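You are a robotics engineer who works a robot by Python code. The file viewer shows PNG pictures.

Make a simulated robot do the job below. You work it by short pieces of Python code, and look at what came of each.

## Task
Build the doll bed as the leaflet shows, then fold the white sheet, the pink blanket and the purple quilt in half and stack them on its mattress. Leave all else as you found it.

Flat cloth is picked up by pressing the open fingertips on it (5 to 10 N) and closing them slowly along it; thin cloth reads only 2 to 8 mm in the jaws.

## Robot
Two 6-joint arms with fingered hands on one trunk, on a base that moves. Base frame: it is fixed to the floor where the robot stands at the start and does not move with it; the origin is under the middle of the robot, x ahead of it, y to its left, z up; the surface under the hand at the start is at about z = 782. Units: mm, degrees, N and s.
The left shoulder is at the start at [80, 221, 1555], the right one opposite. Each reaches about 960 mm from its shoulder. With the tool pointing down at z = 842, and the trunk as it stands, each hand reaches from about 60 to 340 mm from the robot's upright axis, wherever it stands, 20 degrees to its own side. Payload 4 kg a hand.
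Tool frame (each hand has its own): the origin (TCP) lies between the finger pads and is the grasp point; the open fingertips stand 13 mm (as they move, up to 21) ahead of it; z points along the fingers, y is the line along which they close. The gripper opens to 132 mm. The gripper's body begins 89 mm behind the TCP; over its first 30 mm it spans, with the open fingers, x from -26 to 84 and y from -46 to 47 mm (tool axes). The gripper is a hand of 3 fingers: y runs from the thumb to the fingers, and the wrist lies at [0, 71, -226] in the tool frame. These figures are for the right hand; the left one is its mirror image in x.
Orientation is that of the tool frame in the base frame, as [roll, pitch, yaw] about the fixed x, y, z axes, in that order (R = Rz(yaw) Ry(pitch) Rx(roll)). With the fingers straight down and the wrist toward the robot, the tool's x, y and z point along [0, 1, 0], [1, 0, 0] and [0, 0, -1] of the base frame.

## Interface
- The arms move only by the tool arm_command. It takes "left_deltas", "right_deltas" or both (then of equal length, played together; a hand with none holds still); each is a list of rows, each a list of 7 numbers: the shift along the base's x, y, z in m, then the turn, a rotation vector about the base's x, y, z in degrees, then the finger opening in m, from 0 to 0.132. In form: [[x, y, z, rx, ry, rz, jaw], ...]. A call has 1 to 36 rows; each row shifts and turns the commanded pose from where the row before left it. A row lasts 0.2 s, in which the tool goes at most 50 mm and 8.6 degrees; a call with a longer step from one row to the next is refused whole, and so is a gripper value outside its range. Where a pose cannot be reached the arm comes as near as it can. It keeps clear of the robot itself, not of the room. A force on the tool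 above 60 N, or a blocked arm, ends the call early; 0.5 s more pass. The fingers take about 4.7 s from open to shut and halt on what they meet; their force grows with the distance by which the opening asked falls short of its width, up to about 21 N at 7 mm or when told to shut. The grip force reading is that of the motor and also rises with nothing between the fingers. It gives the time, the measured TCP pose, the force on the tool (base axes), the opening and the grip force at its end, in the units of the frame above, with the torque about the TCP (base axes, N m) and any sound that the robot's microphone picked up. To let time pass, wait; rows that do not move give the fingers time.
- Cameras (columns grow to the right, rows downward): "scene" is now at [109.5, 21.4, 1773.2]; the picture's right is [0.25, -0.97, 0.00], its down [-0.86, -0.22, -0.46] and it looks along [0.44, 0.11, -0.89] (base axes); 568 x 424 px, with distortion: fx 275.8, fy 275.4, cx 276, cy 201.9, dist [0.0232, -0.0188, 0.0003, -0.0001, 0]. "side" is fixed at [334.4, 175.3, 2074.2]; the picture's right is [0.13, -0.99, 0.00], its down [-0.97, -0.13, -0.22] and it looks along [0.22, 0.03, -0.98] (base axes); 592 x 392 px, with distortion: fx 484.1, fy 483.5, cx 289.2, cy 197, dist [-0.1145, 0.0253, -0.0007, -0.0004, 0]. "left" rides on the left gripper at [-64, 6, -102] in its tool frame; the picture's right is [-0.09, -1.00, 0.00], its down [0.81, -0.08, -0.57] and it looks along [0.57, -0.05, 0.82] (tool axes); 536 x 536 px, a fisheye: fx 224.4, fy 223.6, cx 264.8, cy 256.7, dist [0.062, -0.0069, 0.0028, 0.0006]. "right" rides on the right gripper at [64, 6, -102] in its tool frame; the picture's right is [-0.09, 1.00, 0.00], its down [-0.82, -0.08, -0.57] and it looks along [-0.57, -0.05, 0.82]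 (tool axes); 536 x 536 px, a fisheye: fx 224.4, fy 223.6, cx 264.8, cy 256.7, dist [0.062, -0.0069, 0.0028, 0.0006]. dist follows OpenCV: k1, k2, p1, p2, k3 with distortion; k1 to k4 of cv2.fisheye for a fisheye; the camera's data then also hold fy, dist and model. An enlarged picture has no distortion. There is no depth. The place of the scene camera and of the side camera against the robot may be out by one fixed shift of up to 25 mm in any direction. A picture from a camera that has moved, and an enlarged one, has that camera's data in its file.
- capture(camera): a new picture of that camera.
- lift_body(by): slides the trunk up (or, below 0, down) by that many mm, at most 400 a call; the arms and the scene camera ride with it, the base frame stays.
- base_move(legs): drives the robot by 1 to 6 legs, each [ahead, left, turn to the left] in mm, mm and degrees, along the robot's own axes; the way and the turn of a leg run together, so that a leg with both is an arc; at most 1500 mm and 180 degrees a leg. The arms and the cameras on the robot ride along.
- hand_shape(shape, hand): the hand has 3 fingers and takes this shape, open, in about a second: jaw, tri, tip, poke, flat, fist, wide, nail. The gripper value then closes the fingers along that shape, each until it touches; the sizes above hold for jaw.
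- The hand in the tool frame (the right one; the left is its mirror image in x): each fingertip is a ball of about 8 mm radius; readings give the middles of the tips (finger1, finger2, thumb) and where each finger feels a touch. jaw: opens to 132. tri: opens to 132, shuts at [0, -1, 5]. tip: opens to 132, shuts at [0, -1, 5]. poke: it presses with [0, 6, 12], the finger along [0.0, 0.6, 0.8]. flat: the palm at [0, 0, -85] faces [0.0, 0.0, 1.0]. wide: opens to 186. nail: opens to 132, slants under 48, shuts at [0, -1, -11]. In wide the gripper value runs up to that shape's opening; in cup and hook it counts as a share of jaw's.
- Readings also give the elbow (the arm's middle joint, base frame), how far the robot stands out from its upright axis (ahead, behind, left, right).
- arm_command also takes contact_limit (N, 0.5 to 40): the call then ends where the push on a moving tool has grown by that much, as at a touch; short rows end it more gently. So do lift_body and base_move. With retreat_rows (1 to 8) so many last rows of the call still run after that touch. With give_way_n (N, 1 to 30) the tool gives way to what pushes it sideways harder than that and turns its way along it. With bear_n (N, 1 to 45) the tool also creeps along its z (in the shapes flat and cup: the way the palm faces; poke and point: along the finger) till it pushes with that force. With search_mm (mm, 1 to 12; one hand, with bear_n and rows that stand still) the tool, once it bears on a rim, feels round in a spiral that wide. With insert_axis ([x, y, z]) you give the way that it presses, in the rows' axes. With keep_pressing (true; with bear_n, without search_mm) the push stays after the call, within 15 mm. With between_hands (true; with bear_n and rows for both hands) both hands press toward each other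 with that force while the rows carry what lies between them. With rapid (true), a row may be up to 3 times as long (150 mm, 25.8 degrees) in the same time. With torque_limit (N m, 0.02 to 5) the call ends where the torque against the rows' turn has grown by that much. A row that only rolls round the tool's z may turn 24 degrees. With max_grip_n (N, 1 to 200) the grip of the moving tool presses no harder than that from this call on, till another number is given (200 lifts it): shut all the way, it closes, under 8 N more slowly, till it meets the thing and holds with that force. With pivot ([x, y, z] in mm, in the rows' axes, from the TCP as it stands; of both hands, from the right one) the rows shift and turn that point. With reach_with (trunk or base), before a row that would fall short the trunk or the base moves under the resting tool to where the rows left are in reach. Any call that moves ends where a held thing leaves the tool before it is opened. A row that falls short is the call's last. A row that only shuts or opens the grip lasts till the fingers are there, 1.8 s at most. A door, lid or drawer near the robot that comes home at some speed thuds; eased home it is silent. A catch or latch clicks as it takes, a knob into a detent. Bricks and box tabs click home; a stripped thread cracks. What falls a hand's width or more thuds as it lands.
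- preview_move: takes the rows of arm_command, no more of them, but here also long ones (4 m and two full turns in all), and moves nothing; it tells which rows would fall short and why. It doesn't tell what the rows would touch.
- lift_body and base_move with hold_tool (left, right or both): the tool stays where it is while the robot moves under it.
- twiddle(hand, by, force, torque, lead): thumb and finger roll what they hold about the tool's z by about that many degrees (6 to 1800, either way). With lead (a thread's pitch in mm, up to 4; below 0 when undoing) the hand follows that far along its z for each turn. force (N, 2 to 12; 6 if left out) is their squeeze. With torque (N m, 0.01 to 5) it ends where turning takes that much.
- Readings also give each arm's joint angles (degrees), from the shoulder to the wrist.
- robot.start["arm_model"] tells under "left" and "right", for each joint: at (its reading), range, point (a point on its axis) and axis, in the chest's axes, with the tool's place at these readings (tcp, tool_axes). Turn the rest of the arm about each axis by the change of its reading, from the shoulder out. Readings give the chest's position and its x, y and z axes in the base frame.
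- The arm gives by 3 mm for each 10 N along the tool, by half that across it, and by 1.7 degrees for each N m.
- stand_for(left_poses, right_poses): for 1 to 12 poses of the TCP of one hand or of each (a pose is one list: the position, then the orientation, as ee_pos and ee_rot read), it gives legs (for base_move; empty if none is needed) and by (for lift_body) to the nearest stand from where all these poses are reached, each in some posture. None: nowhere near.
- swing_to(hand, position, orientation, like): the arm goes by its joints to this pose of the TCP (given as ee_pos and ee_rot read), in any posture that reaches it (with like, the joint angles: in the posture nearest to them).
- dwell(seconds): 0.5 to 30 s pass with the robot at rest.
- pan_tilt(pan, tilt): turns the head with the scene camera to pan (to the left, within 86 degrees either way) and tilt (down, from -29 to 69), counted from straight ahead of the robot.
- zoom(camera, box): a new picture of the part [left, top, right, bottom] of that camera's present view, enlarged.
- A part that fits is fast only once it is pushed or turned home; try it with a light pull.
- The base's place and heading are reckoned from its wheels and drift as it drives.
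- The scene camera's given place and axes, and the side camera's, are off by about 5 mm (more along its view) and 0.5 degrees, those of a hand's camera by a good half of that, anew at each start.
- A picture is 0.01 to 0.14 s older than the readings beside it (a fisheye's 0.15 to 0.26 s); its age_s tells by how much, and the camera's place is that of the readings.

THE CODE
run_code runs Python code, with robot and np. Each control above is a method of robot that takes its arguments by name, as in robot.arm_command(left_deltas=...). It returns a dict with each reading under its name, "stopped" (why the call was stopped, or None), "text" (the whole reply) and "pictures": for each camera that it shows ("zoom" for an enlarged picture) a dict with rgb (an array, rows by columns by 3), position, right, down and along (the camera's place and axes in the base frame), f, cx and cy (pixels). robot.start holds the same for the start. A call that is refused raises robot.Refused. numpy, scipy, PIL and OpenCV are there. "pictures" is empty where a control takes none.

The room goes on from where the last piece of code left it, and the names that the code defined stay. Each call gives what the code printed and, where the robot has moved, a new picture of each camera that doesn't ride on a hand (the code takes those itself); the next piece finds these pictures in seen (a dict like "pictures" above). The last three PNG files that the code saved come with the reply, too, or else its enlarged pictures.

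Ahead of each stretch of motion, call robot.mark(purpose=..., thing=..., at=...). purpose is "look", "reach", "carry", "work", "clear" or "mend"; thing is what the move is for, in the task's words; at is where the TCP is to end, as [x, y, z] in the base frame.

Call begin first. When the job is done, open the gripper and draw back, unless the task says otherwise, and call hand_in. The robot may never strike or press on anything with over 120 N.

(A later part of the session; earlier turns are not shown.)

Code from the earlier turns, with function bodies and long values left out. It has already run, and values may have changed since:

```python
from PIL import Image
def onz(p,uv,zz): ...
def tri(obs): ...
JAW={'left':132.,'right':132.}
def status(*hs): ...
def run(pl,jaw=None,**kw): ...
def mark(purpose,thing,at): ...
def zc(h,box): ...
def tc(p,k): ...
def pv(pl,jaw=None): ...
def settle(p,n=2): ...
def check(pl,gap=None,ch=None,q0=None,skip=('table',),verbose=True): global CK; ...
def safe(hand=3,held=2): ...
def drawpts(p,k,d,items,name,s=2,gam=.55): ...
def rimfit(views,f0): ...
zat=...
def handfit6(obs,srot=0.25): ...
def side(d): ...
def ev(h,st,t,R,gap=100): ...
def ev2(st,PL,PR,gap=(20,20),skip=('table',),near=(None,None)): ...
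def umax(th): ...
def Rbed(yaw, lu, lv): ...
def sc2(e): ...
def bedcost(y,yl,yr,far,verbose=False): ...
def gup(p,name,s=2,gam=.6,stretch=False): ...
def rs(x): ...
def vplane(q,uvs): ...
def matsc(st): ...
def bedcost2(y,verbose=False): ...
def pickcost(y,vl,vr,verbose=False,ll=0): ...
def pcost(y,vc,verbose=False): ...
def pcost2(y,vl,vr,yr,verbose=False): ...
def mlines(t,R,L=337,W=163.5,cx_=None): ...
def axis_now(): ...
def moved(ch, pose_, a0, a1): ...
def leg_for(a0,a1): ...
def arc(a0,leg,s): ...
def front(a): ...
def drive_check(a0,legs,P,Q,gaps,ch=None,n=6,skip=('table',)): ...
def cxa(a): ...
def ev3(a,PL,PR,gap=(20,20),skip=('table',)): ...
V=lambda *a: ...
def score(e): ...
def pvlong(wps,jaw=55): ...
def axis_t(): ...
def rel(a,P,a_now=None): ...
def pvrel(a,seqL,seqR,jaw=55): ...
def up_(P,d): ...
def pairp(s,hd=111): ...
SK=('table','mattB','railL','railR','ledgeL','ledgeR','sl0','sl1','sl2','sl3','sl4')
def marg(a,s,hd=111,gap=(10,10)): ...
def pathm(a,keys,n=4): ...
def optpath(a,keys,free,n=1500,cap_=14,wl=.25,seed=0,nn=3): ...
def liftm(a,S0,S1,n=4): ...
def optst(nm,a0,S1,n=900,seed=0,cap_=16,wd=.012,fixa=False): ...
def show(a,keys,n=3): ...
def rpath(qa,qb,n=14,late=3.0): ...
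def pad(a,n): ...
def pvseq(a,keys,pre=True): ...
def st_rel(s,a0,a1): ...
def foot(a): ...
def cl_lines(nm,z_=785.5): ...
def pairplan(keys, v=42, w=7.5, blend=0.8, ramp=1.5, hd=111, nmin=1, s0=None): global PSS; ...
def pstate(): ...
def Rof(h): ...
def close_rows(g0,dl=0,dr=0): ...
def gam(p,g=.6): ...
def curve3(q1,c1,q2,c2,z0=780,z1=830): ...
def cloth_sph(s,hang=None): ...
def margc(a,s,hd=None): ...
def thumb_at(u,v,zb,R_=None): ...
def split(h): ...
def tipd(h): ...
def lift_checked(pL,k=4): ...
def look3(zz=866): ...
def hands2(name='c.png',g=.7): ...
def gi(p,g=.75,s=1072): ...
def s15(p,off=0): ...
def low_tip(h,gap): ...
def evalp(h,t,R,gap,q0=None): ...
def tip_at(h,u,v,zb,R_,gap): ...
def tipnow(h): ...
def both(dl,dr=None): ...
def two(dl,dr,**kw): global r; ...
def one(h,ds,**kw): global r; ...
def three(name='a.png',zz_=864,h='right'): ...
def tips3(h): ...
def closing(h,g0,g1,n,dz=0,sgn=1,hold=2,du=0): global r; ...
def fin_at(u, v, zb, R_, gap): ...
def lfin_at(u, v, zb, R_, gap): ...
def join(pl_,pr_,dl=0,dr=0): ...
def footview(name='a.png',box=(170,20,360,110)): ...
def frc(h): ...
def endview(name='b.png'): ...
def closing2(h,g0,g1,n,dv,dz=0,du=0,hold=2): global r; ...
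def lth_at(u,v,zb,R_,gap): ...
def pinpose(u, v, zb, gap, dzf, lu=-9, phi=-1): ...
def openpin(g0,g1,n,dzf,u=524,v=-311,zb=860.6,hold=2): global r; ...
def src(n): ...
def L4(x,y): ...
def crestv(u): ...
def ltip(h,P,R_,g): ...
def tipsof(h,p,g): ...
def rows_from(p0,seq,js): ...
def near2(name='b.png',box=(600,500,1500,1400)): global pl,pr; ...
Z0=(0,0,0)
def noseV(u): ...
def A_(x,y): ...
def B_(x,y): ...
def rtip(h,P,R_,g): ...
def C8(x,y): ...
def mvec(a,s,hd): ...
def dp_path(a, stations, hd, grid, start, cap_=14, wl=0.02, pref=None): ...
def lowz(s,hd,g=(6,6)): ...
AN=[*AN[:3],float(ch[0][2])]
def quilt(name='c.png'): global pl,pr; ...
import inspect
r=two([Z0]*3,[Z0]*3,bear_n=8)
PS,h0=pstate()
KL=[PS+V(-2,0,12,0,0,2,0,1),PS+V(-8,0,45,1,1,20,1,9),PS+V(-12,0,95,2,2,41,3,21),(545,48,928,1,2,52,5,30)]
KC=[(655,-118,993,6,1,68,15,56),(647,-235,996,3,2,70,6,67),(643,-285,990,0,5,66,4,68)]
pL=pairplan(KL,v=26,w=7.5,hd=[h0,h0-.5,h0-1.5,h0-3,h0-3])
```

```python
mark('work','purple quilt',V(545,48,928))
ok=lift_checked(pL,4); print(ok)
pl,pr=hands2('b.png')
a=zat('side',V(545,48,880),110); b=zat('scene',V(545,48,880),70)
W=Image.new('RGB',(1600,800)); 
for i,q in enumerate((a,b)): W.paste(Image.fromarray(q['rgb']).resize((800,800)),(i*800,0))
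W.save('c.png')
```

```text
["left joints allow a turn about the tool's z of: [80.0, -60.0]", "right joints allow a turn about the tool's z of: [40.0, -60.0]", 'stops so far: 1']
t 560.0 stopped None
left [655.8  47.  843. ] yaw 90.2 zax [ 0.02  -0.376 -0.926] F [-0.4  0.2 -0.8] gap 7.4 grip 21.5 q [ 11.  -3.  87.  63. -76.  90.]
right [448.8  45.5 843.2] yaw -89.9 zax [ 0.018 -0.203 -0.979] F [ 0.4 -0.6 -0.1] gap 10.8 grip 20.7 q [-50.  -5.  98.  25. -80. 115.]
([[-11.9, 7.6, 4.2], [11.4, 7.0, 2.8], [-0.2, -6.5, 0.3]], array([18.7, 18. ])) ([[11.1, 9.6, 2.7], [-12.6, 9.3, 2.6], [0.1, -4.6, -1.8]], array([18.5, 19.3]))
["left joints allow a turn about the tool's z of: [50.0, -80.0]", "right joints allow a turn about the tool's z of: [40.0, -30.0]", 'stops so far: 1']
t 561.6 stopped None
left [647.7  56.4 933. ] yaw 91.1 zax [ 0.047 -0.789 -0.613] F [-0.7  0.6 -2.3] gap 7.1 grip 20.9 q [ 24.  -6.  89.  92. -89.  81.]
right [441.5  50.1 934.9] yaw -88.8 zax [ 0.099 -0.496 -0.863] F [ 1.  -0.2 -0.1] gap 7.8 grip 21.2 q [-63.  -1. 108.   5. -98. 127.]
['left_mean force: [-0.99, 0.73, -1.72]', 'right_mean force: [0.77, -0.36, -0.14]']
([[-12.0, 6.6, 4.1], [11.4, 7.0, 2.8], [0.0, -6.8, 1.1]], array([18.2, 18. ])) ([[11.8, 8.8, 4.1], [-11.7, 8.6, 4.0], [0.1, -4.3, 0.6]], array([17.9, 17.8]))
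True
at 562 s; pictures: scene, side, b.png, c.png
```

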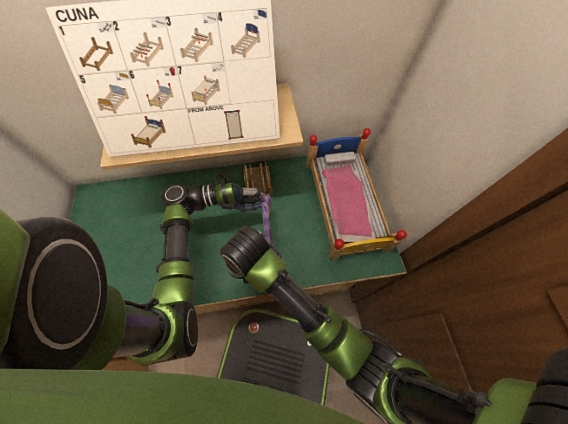

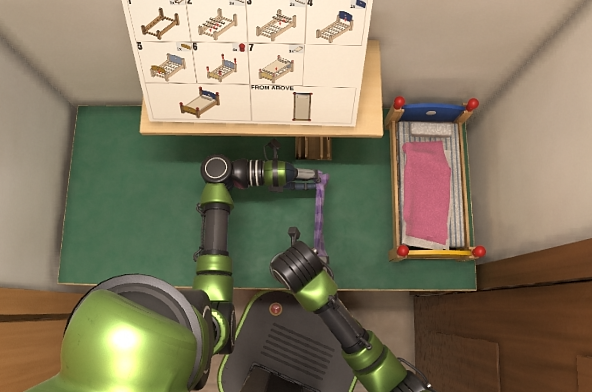

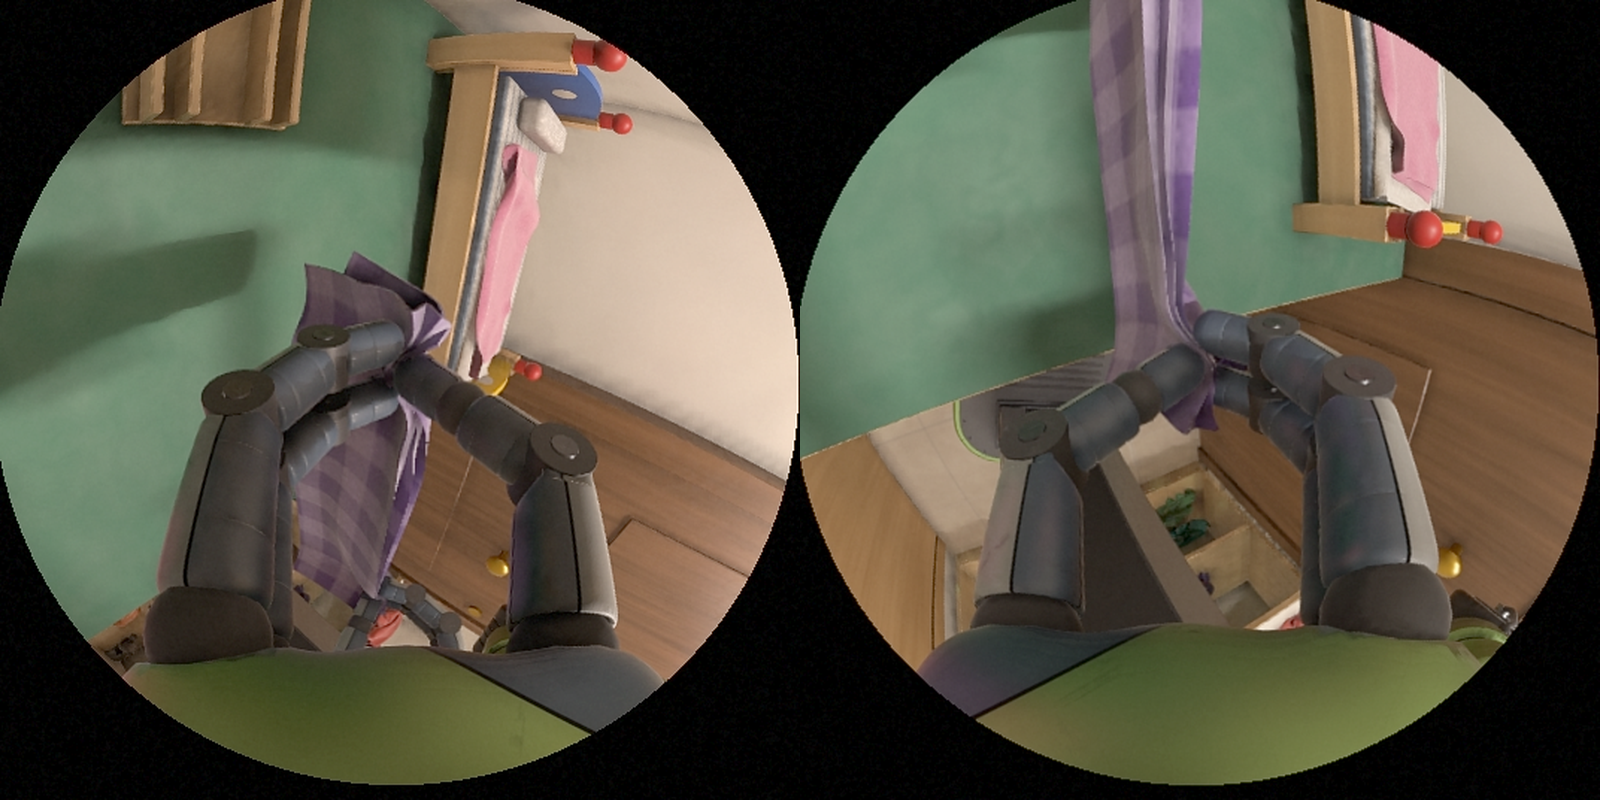

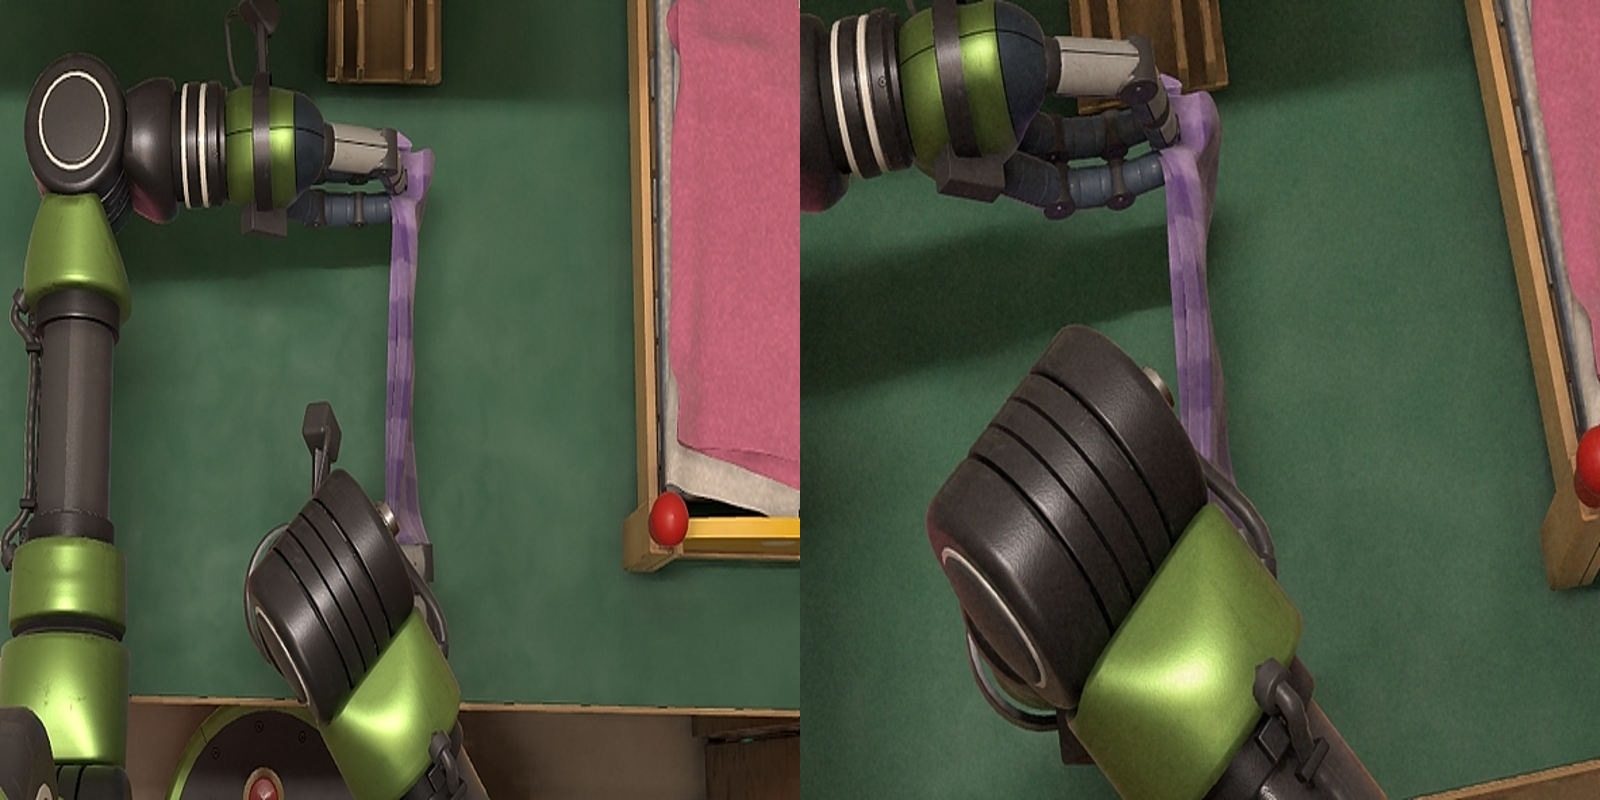

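```python
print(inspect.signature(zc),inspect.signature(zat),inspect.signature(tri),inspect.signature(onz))
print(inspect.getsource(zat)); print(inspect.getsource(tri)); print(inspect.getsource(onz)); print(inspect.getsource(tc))
z1=zat('left',V(690,-235,865),55)
z2=zat('right',V(560,-235,865),55)
W=Image.new('RGB',(1900,950))
for i,q in enumerate((z1,z2)): W.paste(Image.fromarray(q['rgb']).resize((950,950)),(i*950,0))
W.save('c.png'); print(z1['rgb'].shape,z2['rgb'].shape)
```

```text
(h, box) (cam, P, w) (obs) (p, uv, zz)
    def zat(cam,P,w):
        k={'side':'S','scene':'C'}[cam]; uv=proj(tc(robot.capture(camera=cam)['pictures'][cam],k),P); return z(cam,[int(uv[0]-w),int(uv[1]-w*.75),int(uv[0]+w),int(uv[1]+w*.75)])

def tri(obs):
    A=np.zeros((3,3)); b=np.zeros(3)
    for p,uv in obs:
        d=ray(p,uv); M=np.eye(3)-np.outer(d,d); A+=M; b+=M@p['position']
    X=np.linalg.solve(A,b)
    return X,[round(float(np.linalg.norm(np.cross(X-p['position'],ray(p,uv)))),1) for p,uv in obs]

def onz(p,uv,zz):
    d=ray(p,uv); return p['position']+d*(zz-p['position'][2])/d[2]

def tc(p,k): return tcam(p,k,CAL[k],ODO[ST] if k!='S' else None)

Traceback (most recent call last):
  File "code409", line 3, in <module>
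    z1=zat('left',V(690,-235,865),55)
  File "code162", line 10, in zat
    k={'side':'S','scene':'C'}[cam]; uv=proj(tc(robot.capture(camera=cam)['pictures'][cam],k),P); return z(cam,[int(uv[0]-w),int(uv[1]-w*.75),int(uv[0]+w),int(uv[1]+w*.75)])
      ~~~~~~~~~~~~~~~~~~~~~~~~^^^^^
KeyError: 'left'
at 562 s; pictures: none, as the robot has not moved
```

```python
z1=zc('left',[285,60,425,270]); z2=zc('right',[340,0,480,170])
def sbs(qs,name,H=1000):
    ims=[Image.fromarray(q['rgb']) for q in qs]; ims=[i.resize((int(i.width*H/i.height),H),Image.LANCZOS) for i in ims]
    W=Image.new('RGB',(sum(i.width for i in ims),H)); x=0
    for i in ims: W.paste(i,(x,0)); x+=i.width
    W.save(name); print([ (q['rgb'].shape,i.size) for q,i in zip(qs,ims)])
sbs([z1,z2],'c.png')
```

```text
[((536, 536, 3), (1000, 1000)), ((536, 536, 3), (1000, 1000))]
at 562 s; pictures: c.png
```

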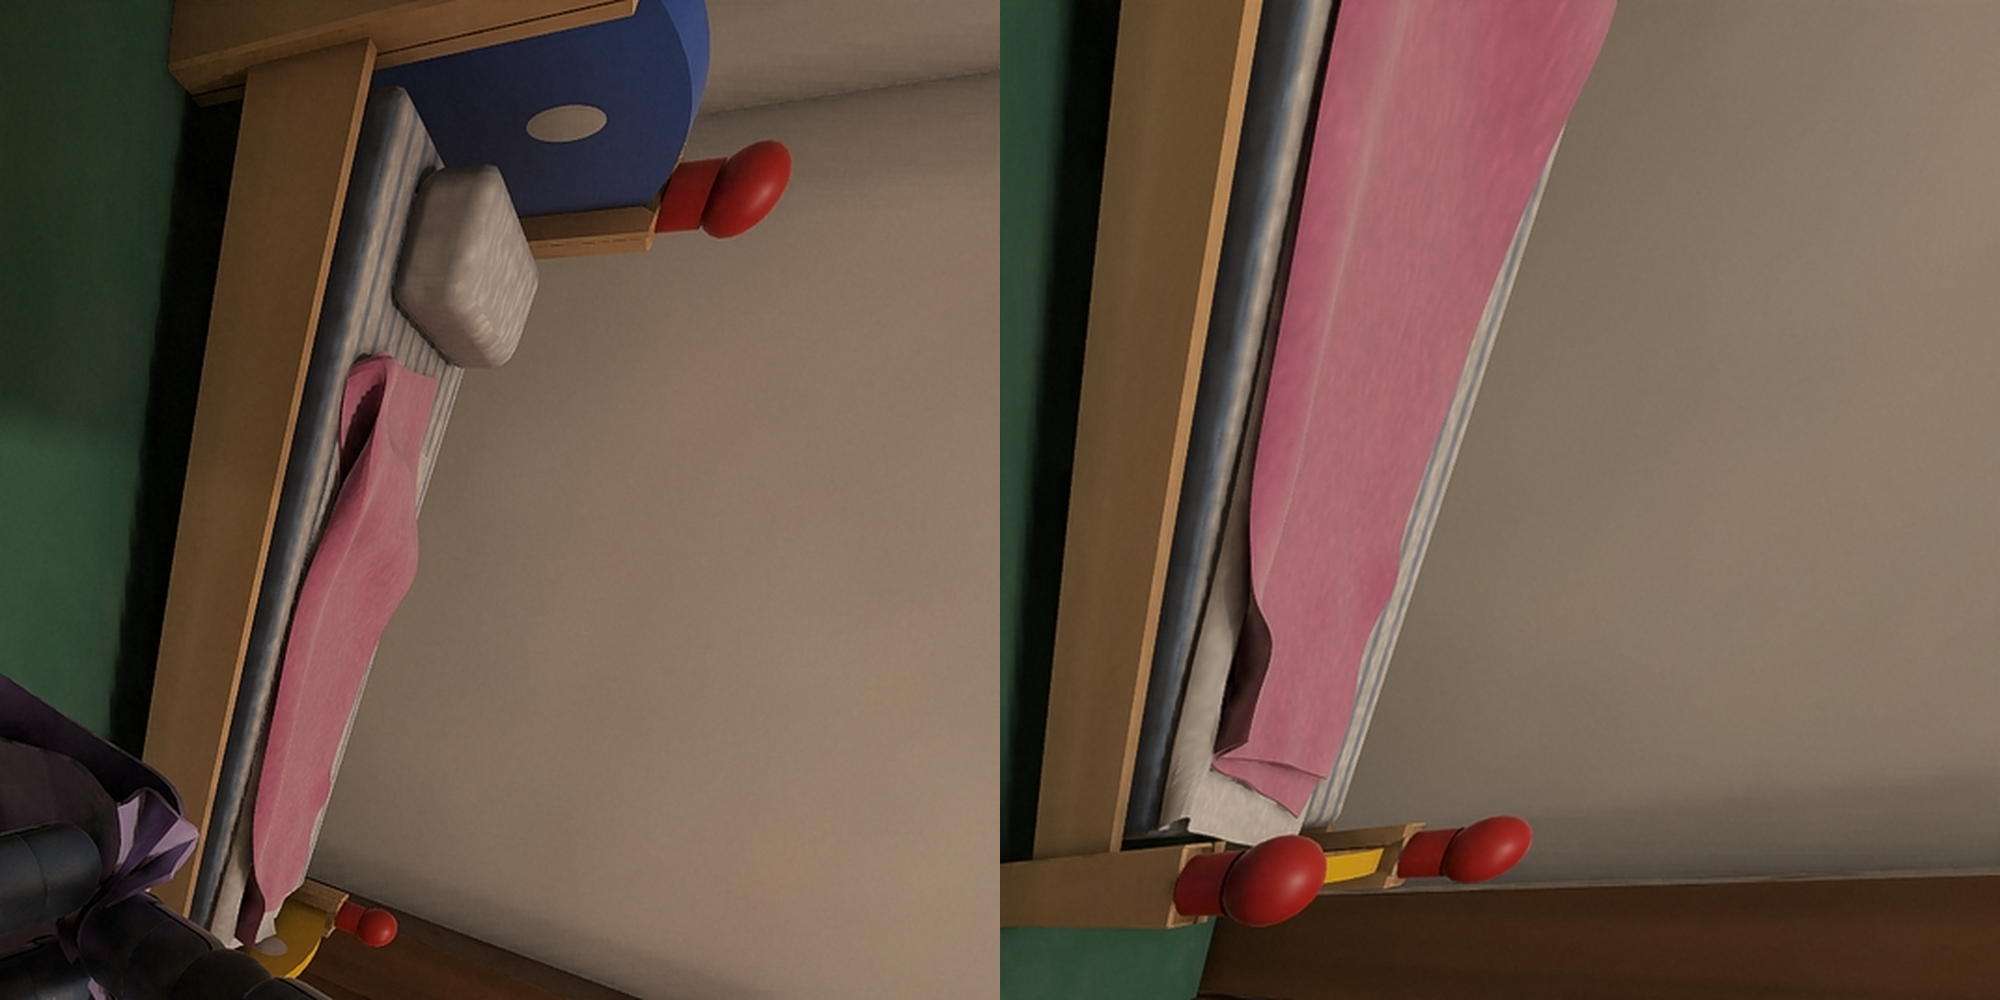

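```python
PS,h0=pstate(); print(PS.round(1),h0); HDm=102.6; HANG=90
KC=[(655,-118,993,6,1,68,15,56),(647,-235,994,3,2,70,6,67),(644,-288,982,0,5,64,4,65)]
KD=[(644,-288,960,0,6,59,3,59),(644,-272,937,0,6,54,2,54),(644,-243,912,0,6,49,0,49),(644,-209,890,0,6,45,-1,45)]
show(AN,[KC[1]]+KC[2:]+KD,3)
for k in KD: print(lowz(np.array(k,float),HDm))
pC=pairplan(KC,v=40,w=7.5,hd=HDm); check(pC,8,skip=SK); print(safe(),pv(pC),len(pC['left']))
```

```text
[545.2  48.1 928.    1.1   1.8  52.2   5.1  30. ] 102.92564891102967
[ 646. -253.  990.    2.    3.   68.    5.   66.] 13 L 42 3 46 shelf11 47 shelf10 R 13 4 136 shelf12 48 kNL27 aa 73 cl 25.5 foot0
[ 645. -270.  986.    1.    4.   66.    5.   66.] 13 L 41 2 42 shelf11 52 shelf9 R 13 4 131 shelf12 53 kNL27 aa 69 cl 23.2 foot0
[ 644. -288.  982.    0.    5.   64.    4.   65.] 14 L 38 2 36 shelf11 56 shelf8 R 14 4 127 shelf12 62 kNL27 aa 65 cl 21.2 foot0
[ 644. -288.  975.    0.    5.   62.    4.   63.] 14 L 38 2 37 shelf11 56 kFL6 R 14 4 126 shelf12 59 kNL28 aa 63 cl 99 
[ 644. -288.  967.    0.    6.   61.    3.   61.] 14 L 38 2 38 shelf11 53 kFL6 R 14 4 126 shelf12 57 kNL28 aa 62 cl 99 
[ 644. -288.  960.    0.    6.   59.    3.   59.] 14 L 37 2 38 shelf11 50 kFL6 R 14 4 126 shelf12 55 kNL28 aa 61 cl 99 
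[ 644. -283.  952.    0.    6.   57.    3.   57.] 15 L 38 2 39 shelf11 46 kFL6 R 15 4 124 shelf12 49 kNL28 aa 60 cl 99 
[ 644. -277.  945.    0.    6.   56.    2.   56.] 15 L 39 2 40 shelf11 42 kFL6 R 15 4 123 shelf12 45 kNL28 aa 60 cl 99 
[ 644. -272.  937.    0.    6.   54.    2.   54.] 15 L 39 2 41 shelf11 38 kFL6 R 15 4 122 shelf12 41 kNL28 aa 59 cl 99 
[ 644. -262.  929.    0.    6.   52.    1.   52.] 15 L 41 2 43 shelf11 34 kFL6 R 15 4 119 shelf12 36 kNL28 aa 58 cl 99 
[ 644. -253.  920.    0.    6.   51.    1.   51.] 15 L 42 2 45 shelf11 31 kFL6 R 15 4 116 shelf12 34 kNL28 aa 57 cl 99 
[ 644. -243.  912.    0.    6.   49.    0.   49.] 16 L 43 2 47 shelf11 28 kFL6 R 16 4 113 shelf12 33 kNL27 aa 56 cl 99 
[ 644. -232.  905.    0.    6.   48.   -0.   48.] 16 L 44 2 50 shelf11 25 kFL6 R 16 4 111 shelf12 33 kNL27 aa 55 cl 99 
[ 644. -220.  897.    0.    6.   46.   -1.   46.] 17 L 45 2 52 shelf11 23 pillowB17 R 17 4 109 shelf12 33 kNL26 aa 54 cl 99 
[ 644. -209.  890.    0.    6.   45.   -1.   45.] 17 L 46 2 54 shelf11 23 pillowB17 R 17 4 108 shelf12 33 pNL26 aa 54 cl 99 
[(np.float64(937.6), [731.0, -238.0]), (np.float64(938.3), [539.0, -237.0])]
[(np.float64(919.0), [731.0, -222.0]), (np.float64(919.8), [540.0, -220.0])]
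[(np.float64(897.2), [734.0, -234.0]), (np.float64(898.0), [541.0, -233.0])]
[(np.float64(875.8), [734.0, -200.0]), (np.float64(876.7), [541.0, -199.0])]
left 12 rows; joint margin (21, 0, 1) arm (36.7, 'shelf11', 11) hand (33.6, 'shelf1', 6) held (999,) dq 6 q end [-14.  30.  40. 121. -59.  54.]
right 12 rows; joint margin (11, 3, 4) arm (126.8, 'shelf12', 11) hand (47.3, 'kNL27', 9) held (999,) dq 7 q end [ -27.    2.  101.  -26. -101.   86.]
  arm to arm (65, 11, 43, 20)
True True 12
at 562 s; pictures: scene, side
```

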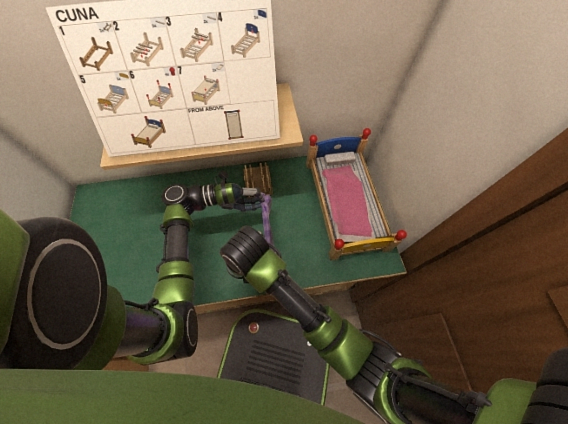

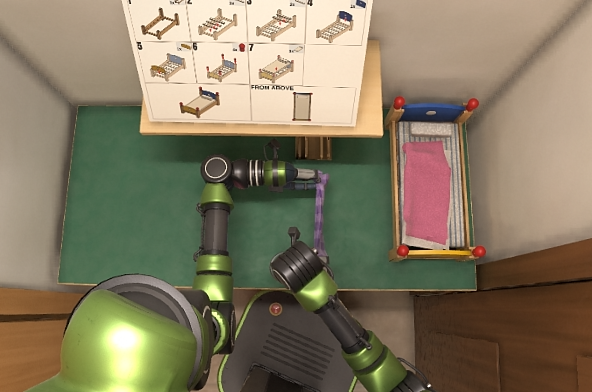

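```python
mark('carry','purple quilt',V(644,-209,890))
r=run(settle(pC,2)); status('left','right'); print(tipd('left'),tipd('right'))
pl,pr=hands2('b.png')
zz,zs=three('a.png',900)
```

```text
["left joints allow a turn about the tool's z of: [280.0, -60.0]", "right joints allow a turn about the tool's z of: [80.0, -20.0]", 'stops so far: 1']
t 565.4 stopped None
left [ 745.4 -281.7  984.8] yaw 90.0 zax [ 0.088 -0.895 -0.436] F [-1.3  1.5 -1.8] gap 6.8 grip 21.1 q [-15.  29.  43. 120. -58.  55.]
right [ 540.6 -280.7  985.4] yaw -90.1 zax [ 0.069 -0.904 -0.422] F [ 1.4 -0.4 -0.7] gap 5.9 grip 21.3 q [ -27.    2.  102.  -26. -102.   86.]
([[-12.0, 6.6, 4.1], [12.2, 5.7, 3.1], [0.0, -6.8, 1.1]], array([18.2, 17.6])) ([[11.8, 8.8, 4.1], [-12.4, 8.8, 5.1], [0.1, -4.3, 0.6]], array([17.9, 18.7]))
at 566 s; pictures: scene, side, b.png, a.png
```

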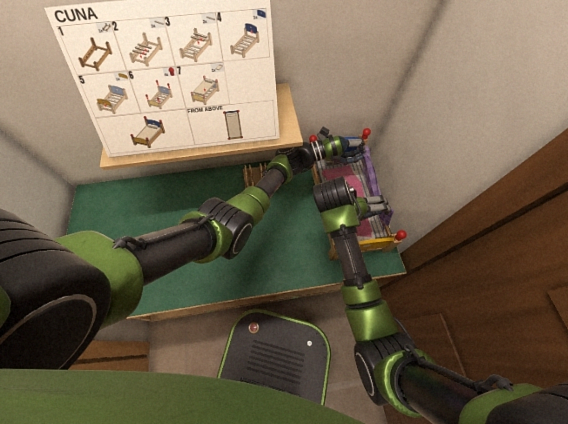

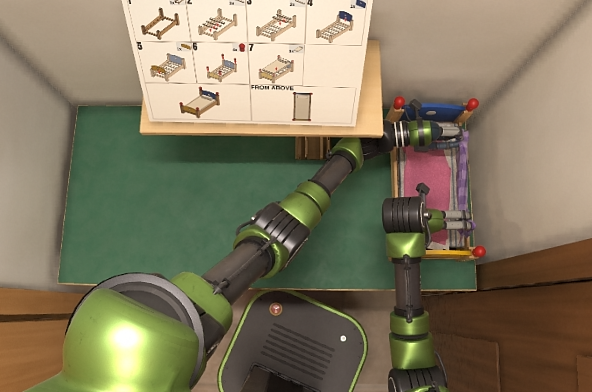

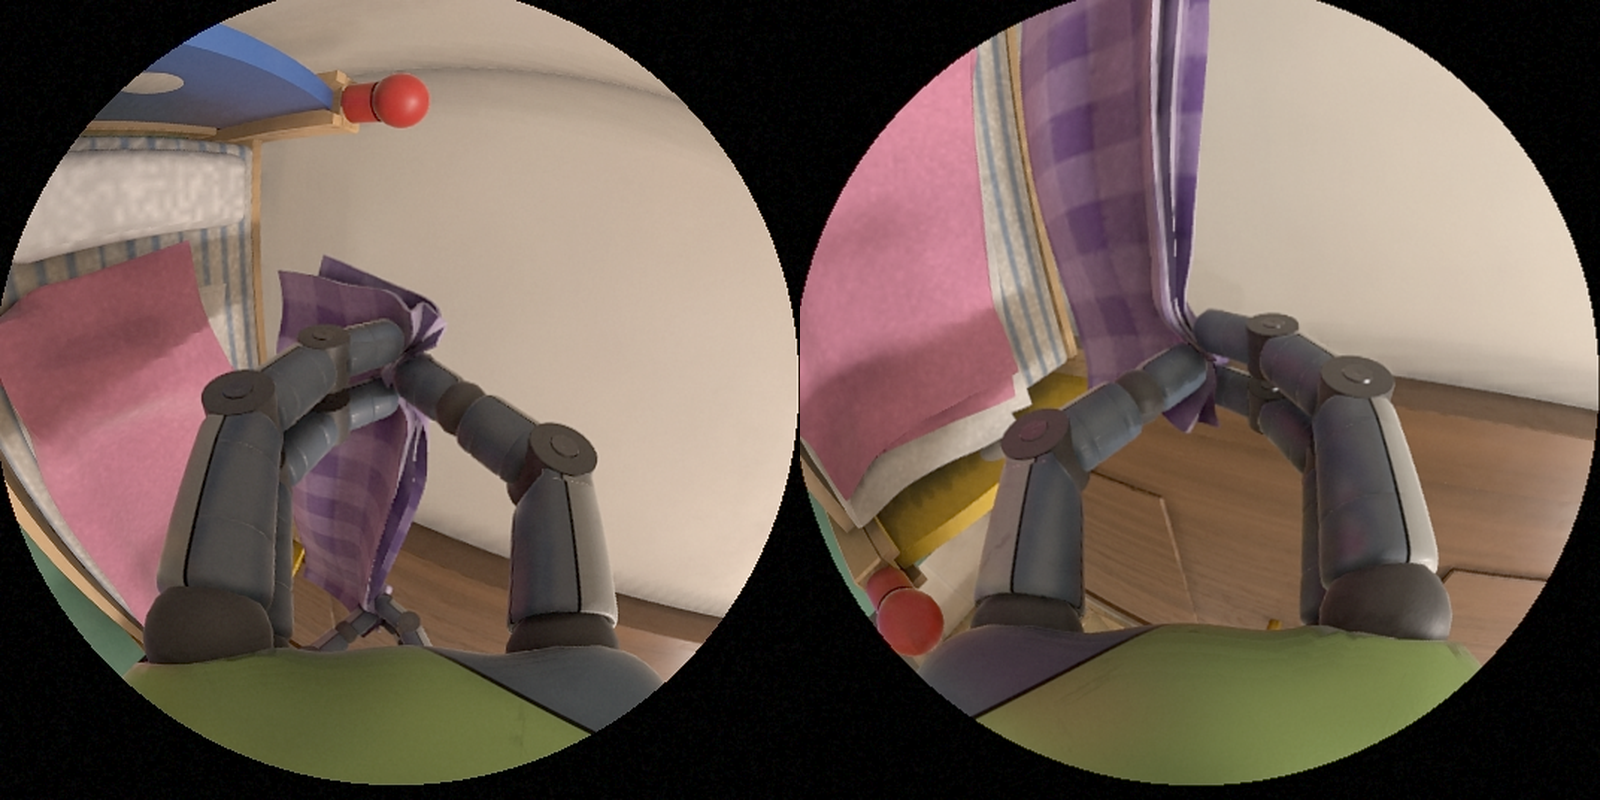

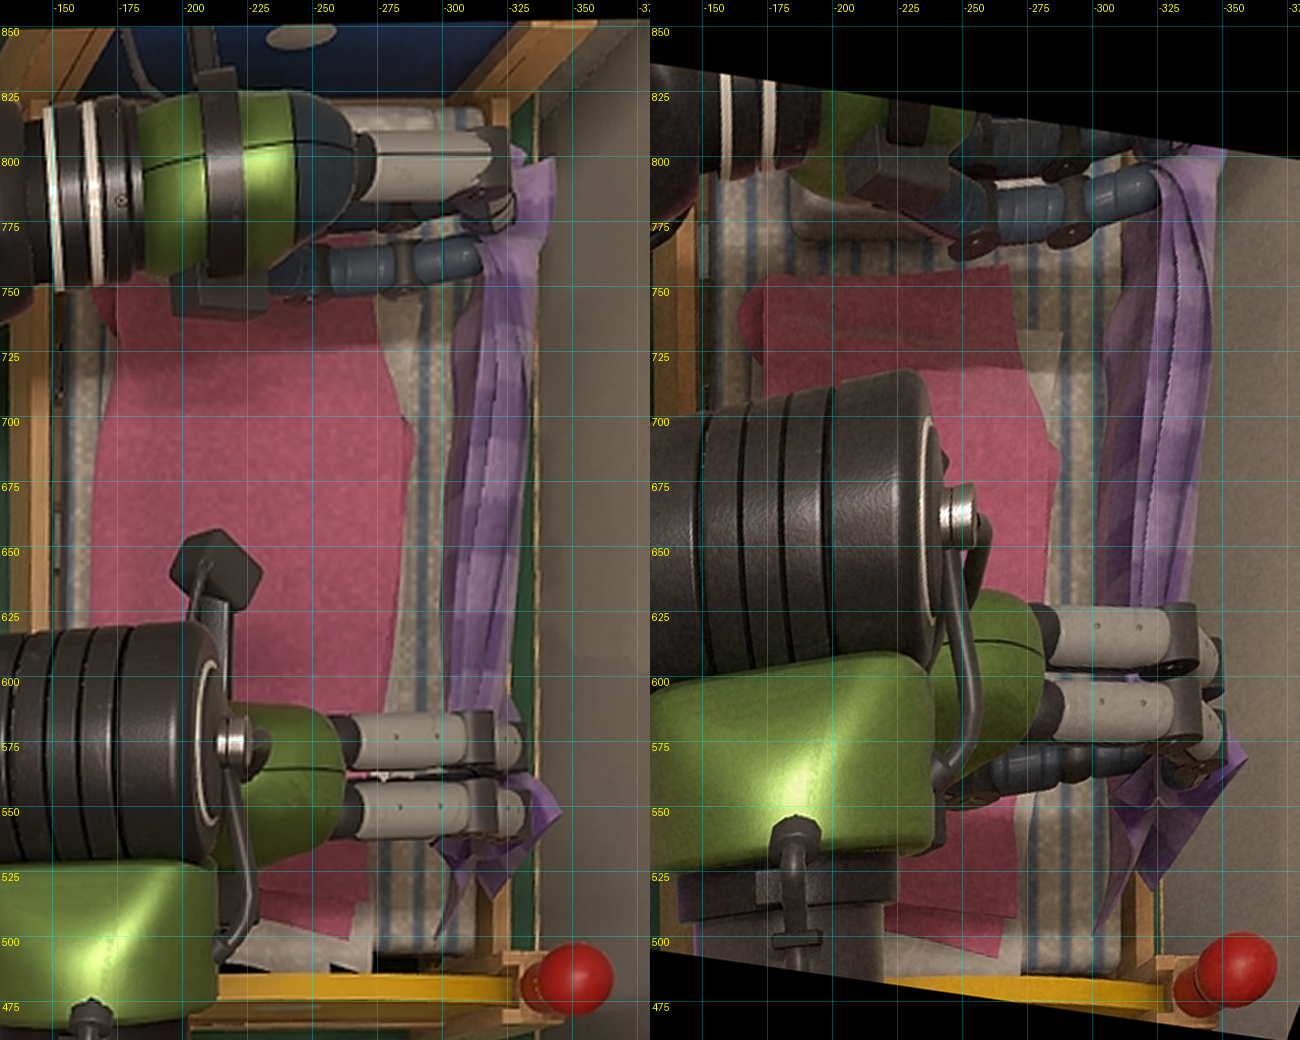

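```python
a=zat('side',V(530,-310,930),30); b=zat('scene',V(530,-310,930),20)
c=zat('side',V(760,-310,930),30); d=zat('scene',V(760,-310,930),20)
def grid4(qs,name,w=900):
    ims=[gi(q,.75,w) for q in qs]; H=max(i.height for i in ims); W=Image.new('RGB',(2*w,H*((len(ims)+1)//2)))
    for i,m in enumerate(ims): W.paste(m,((i%2)*w,(i//2)*H))
    W.save(name); print([(q['rgb'].shape,m.size) for q,m in zip(qs,ims)])
grid4([a,b,c,d],'c.png')
```

```text
[((393, 592, 3), (900, 597)), ((421, 568, 3), (900, 667)), ((393, 592, 3), (900, 597)), ((421, 568, 3), (900, 667))]
at 566 s; pictures: c.png
```

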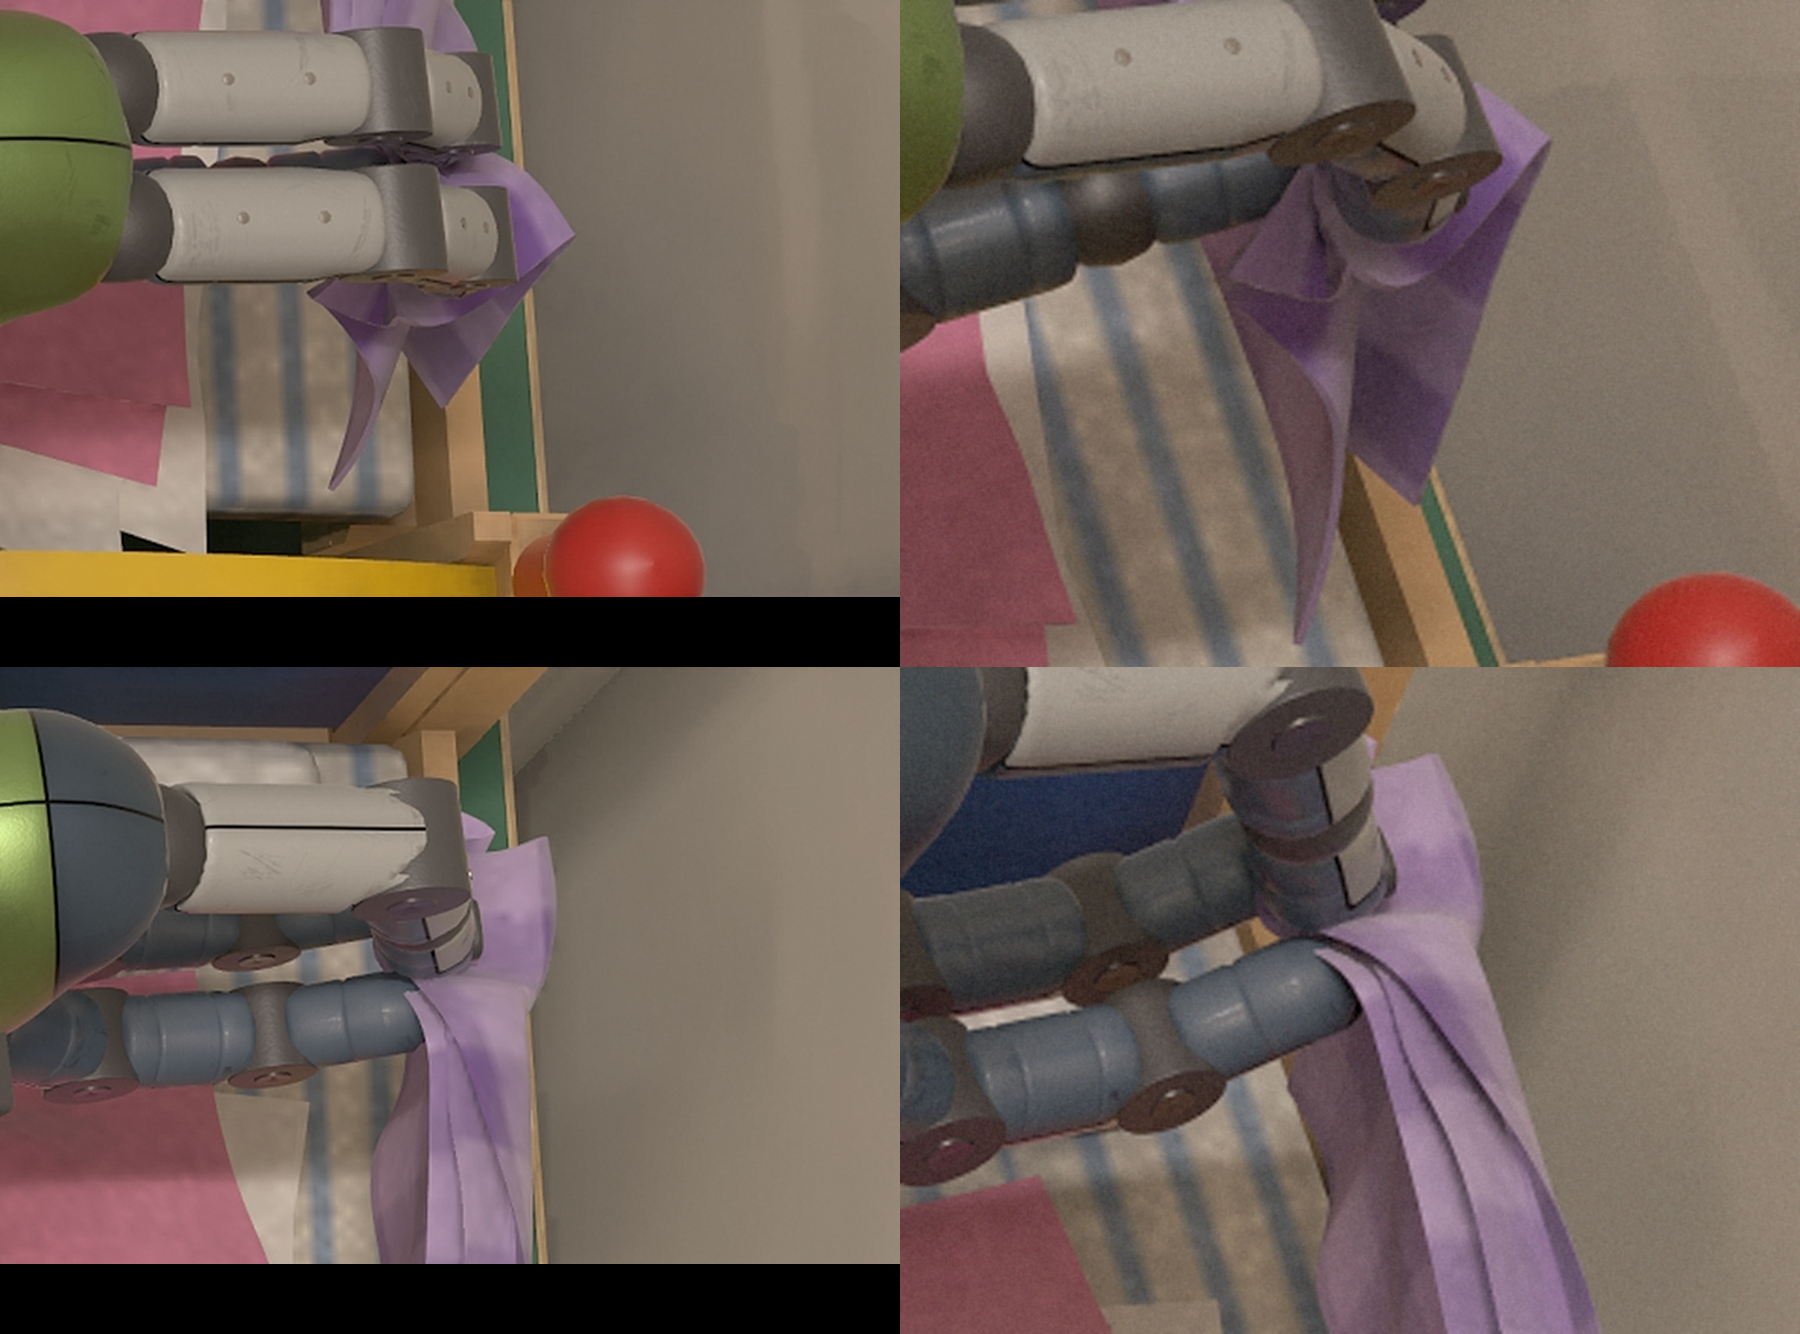

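```python
PS,h0=pstate(); print(PS.round(1),h0)
KD1=[(644.5,-286,957,0,6,58,3,58),(644.5,-268,935,0,6,54,2,54),(644.5,-252,921,0,6,51,1,51)]
pD=pairplan(KD1,v=14,w=5,hd=HDm); check(pD,8,skip=SK); ok=safe() and pv(pD); print(ok,len(pD['left']))
if ok:
    r=run(settle(pD,2)); status('left','right'); print(tipd('left'),tipd('right'))
    pl,pr=hands2('b.png'); zz,zs=three('a.png',868)
```

```text
[ 643.6 -288.4  981.7   -0.3    5.3   64.     4.2   64.9] 102.44902984658702
left 7 rows; joint margin (39, 0, 2) arm (37.3, 'shelf11', 0) hand (30.2, 'kFL6', 6) held (999,) dq 3 q end [-13.  27.  45. 106. -53.  62.]
right 7 rows; joint margin (14, 0, 4) arm (116.2, 'shelf12', 6) hand (34.1, 'kNL28', 6) held (999,) dq 4 q end [-26.   4.  96. -11. -99.  91.]
  arm to arm (57, 6, 43, 20)
True 7
["left joints allow a turn about the tool's z of: [280.0, -50.0]", "right joints allow a turn about the tool's z of: [70.0, -20.0]", 'stops so far: 1']
t 567.5 stopped None
left [ 746.  -245.1  925.9] yaw 89.9 zax [ 0.103 -0.772 -0.627] F [-1.3  0.7 -1.3] gap 6.8 grip 21.0 q [-13.  26.  47. 105. -53.  63.]
right [ 542.2 -245.7  925.6] yaw -89.9 zax [ 0.018 -0.776 -0.631] F [ 1.5 -0.8 -0.2] gap 5.9 grip 20.6 q [ -26.    3.   97.  -11. -100.   91.]
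([[-12.0, 6.6, 4.1], [12.2, 5.7, 3.1], [0.0, -6.8, 1.1]], array([18.2, 17.6])) ([[11.8, 8.8, 4.1], [-12.4, 8.8, 5.1], [0.1, -4.3, 0.6]], array([17.9, 18.7]))
at 568 s; pictures: scene, side, b.png, a.png
```

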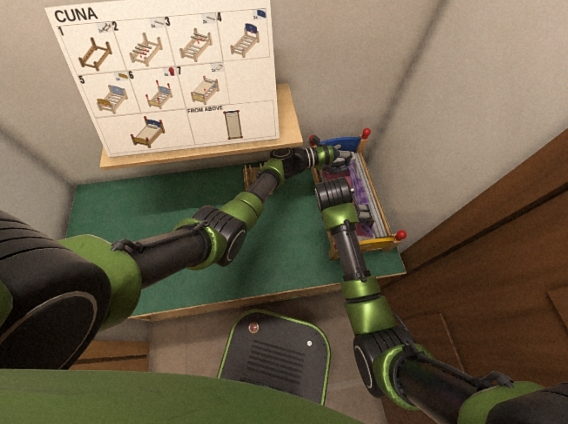

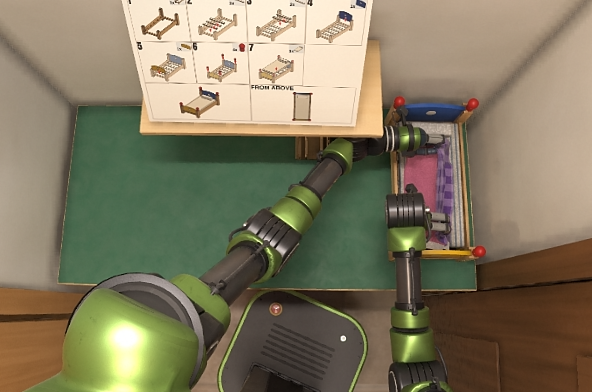

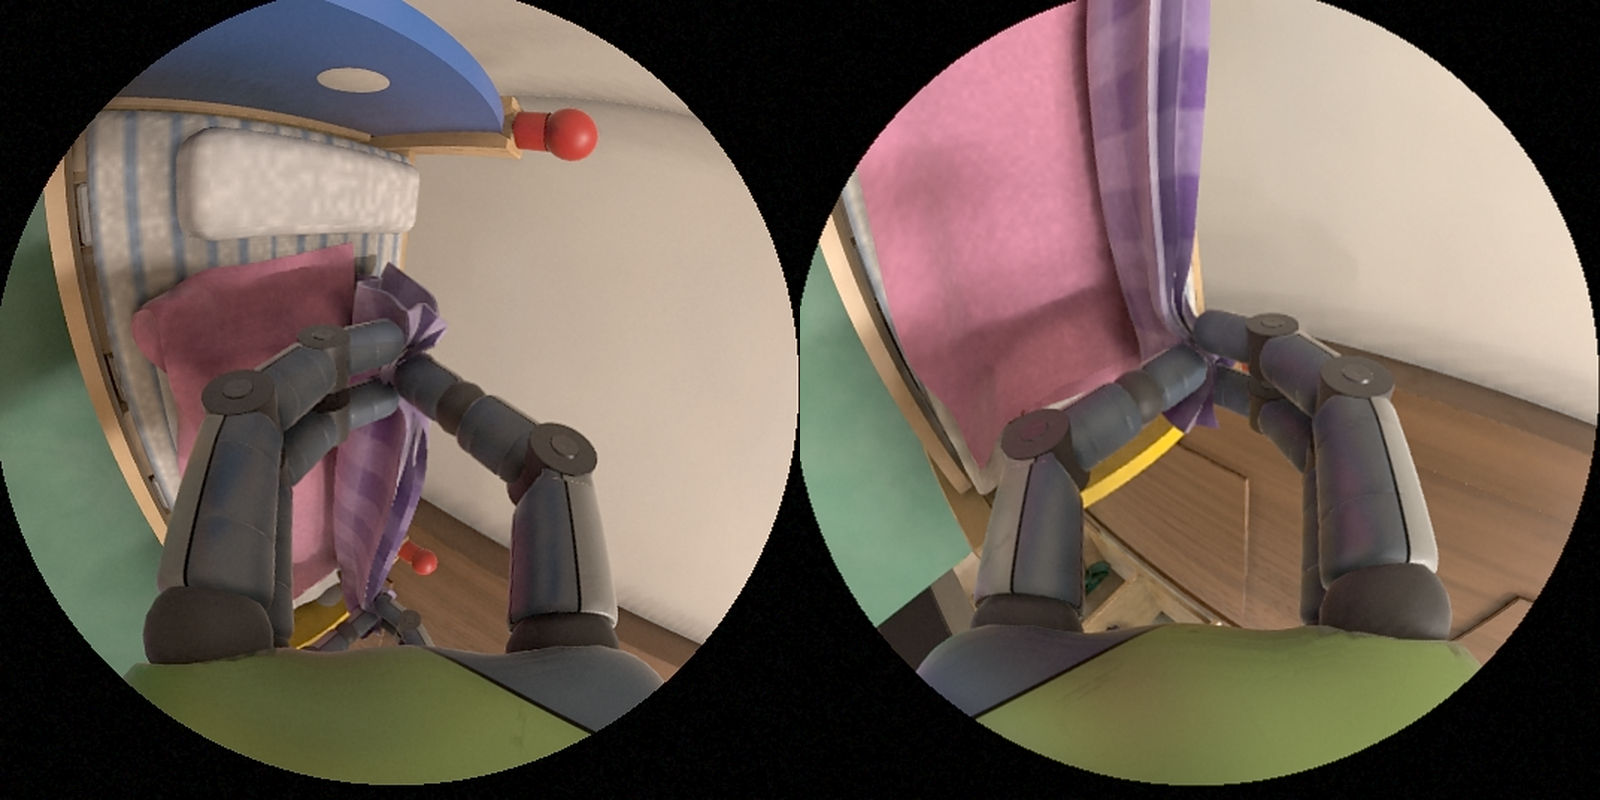

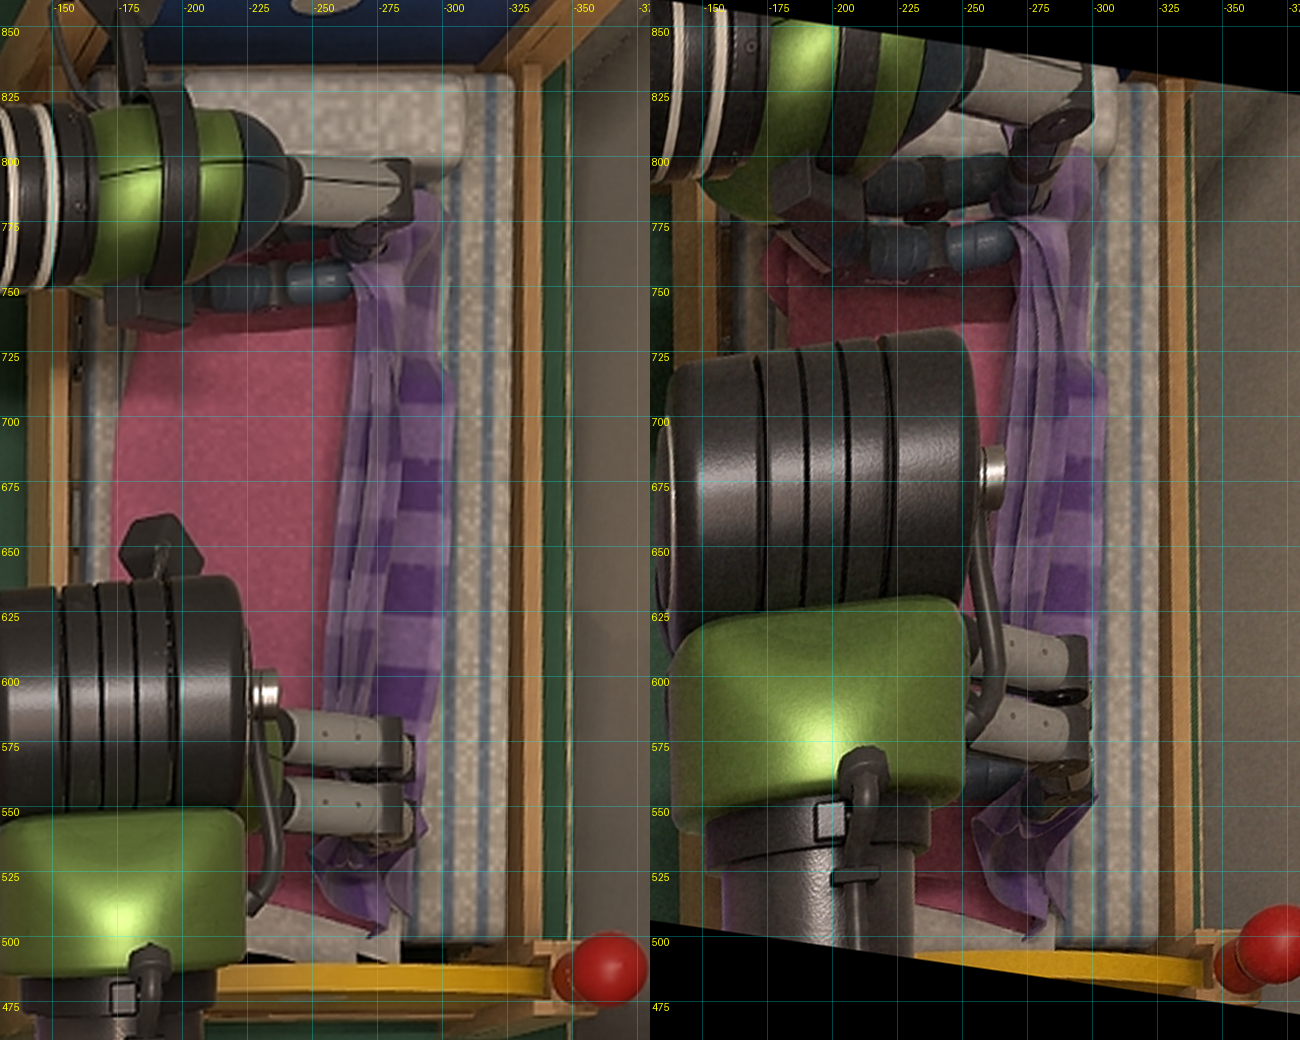

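```python
a=zat('side',V(530,-275,890),28); b=zat('scene',V(530,-275,890),19)
c=zat('side',V(750,-275,890),28); d=zat('scene',V(750,-275,890),19)
grid4([a,b,c,d],'c.png')
z1=zc('left',[190,130,330,270]); z2=zc('right',[170,120,330,300]); sbs([z1,z2],'b.png',900)
```

```text
[((393, 592, 3), (900, 597)), ((421, 568, 3), (900, 667)), ((393, 592, 3), (900, 597)), ((421, 568, 3), (900, 667))]
[((536, 536, 3), (900, 900)), ((536, 536, 3), (900, 900))]
at 568 s; pictures: c.png, b.png
```

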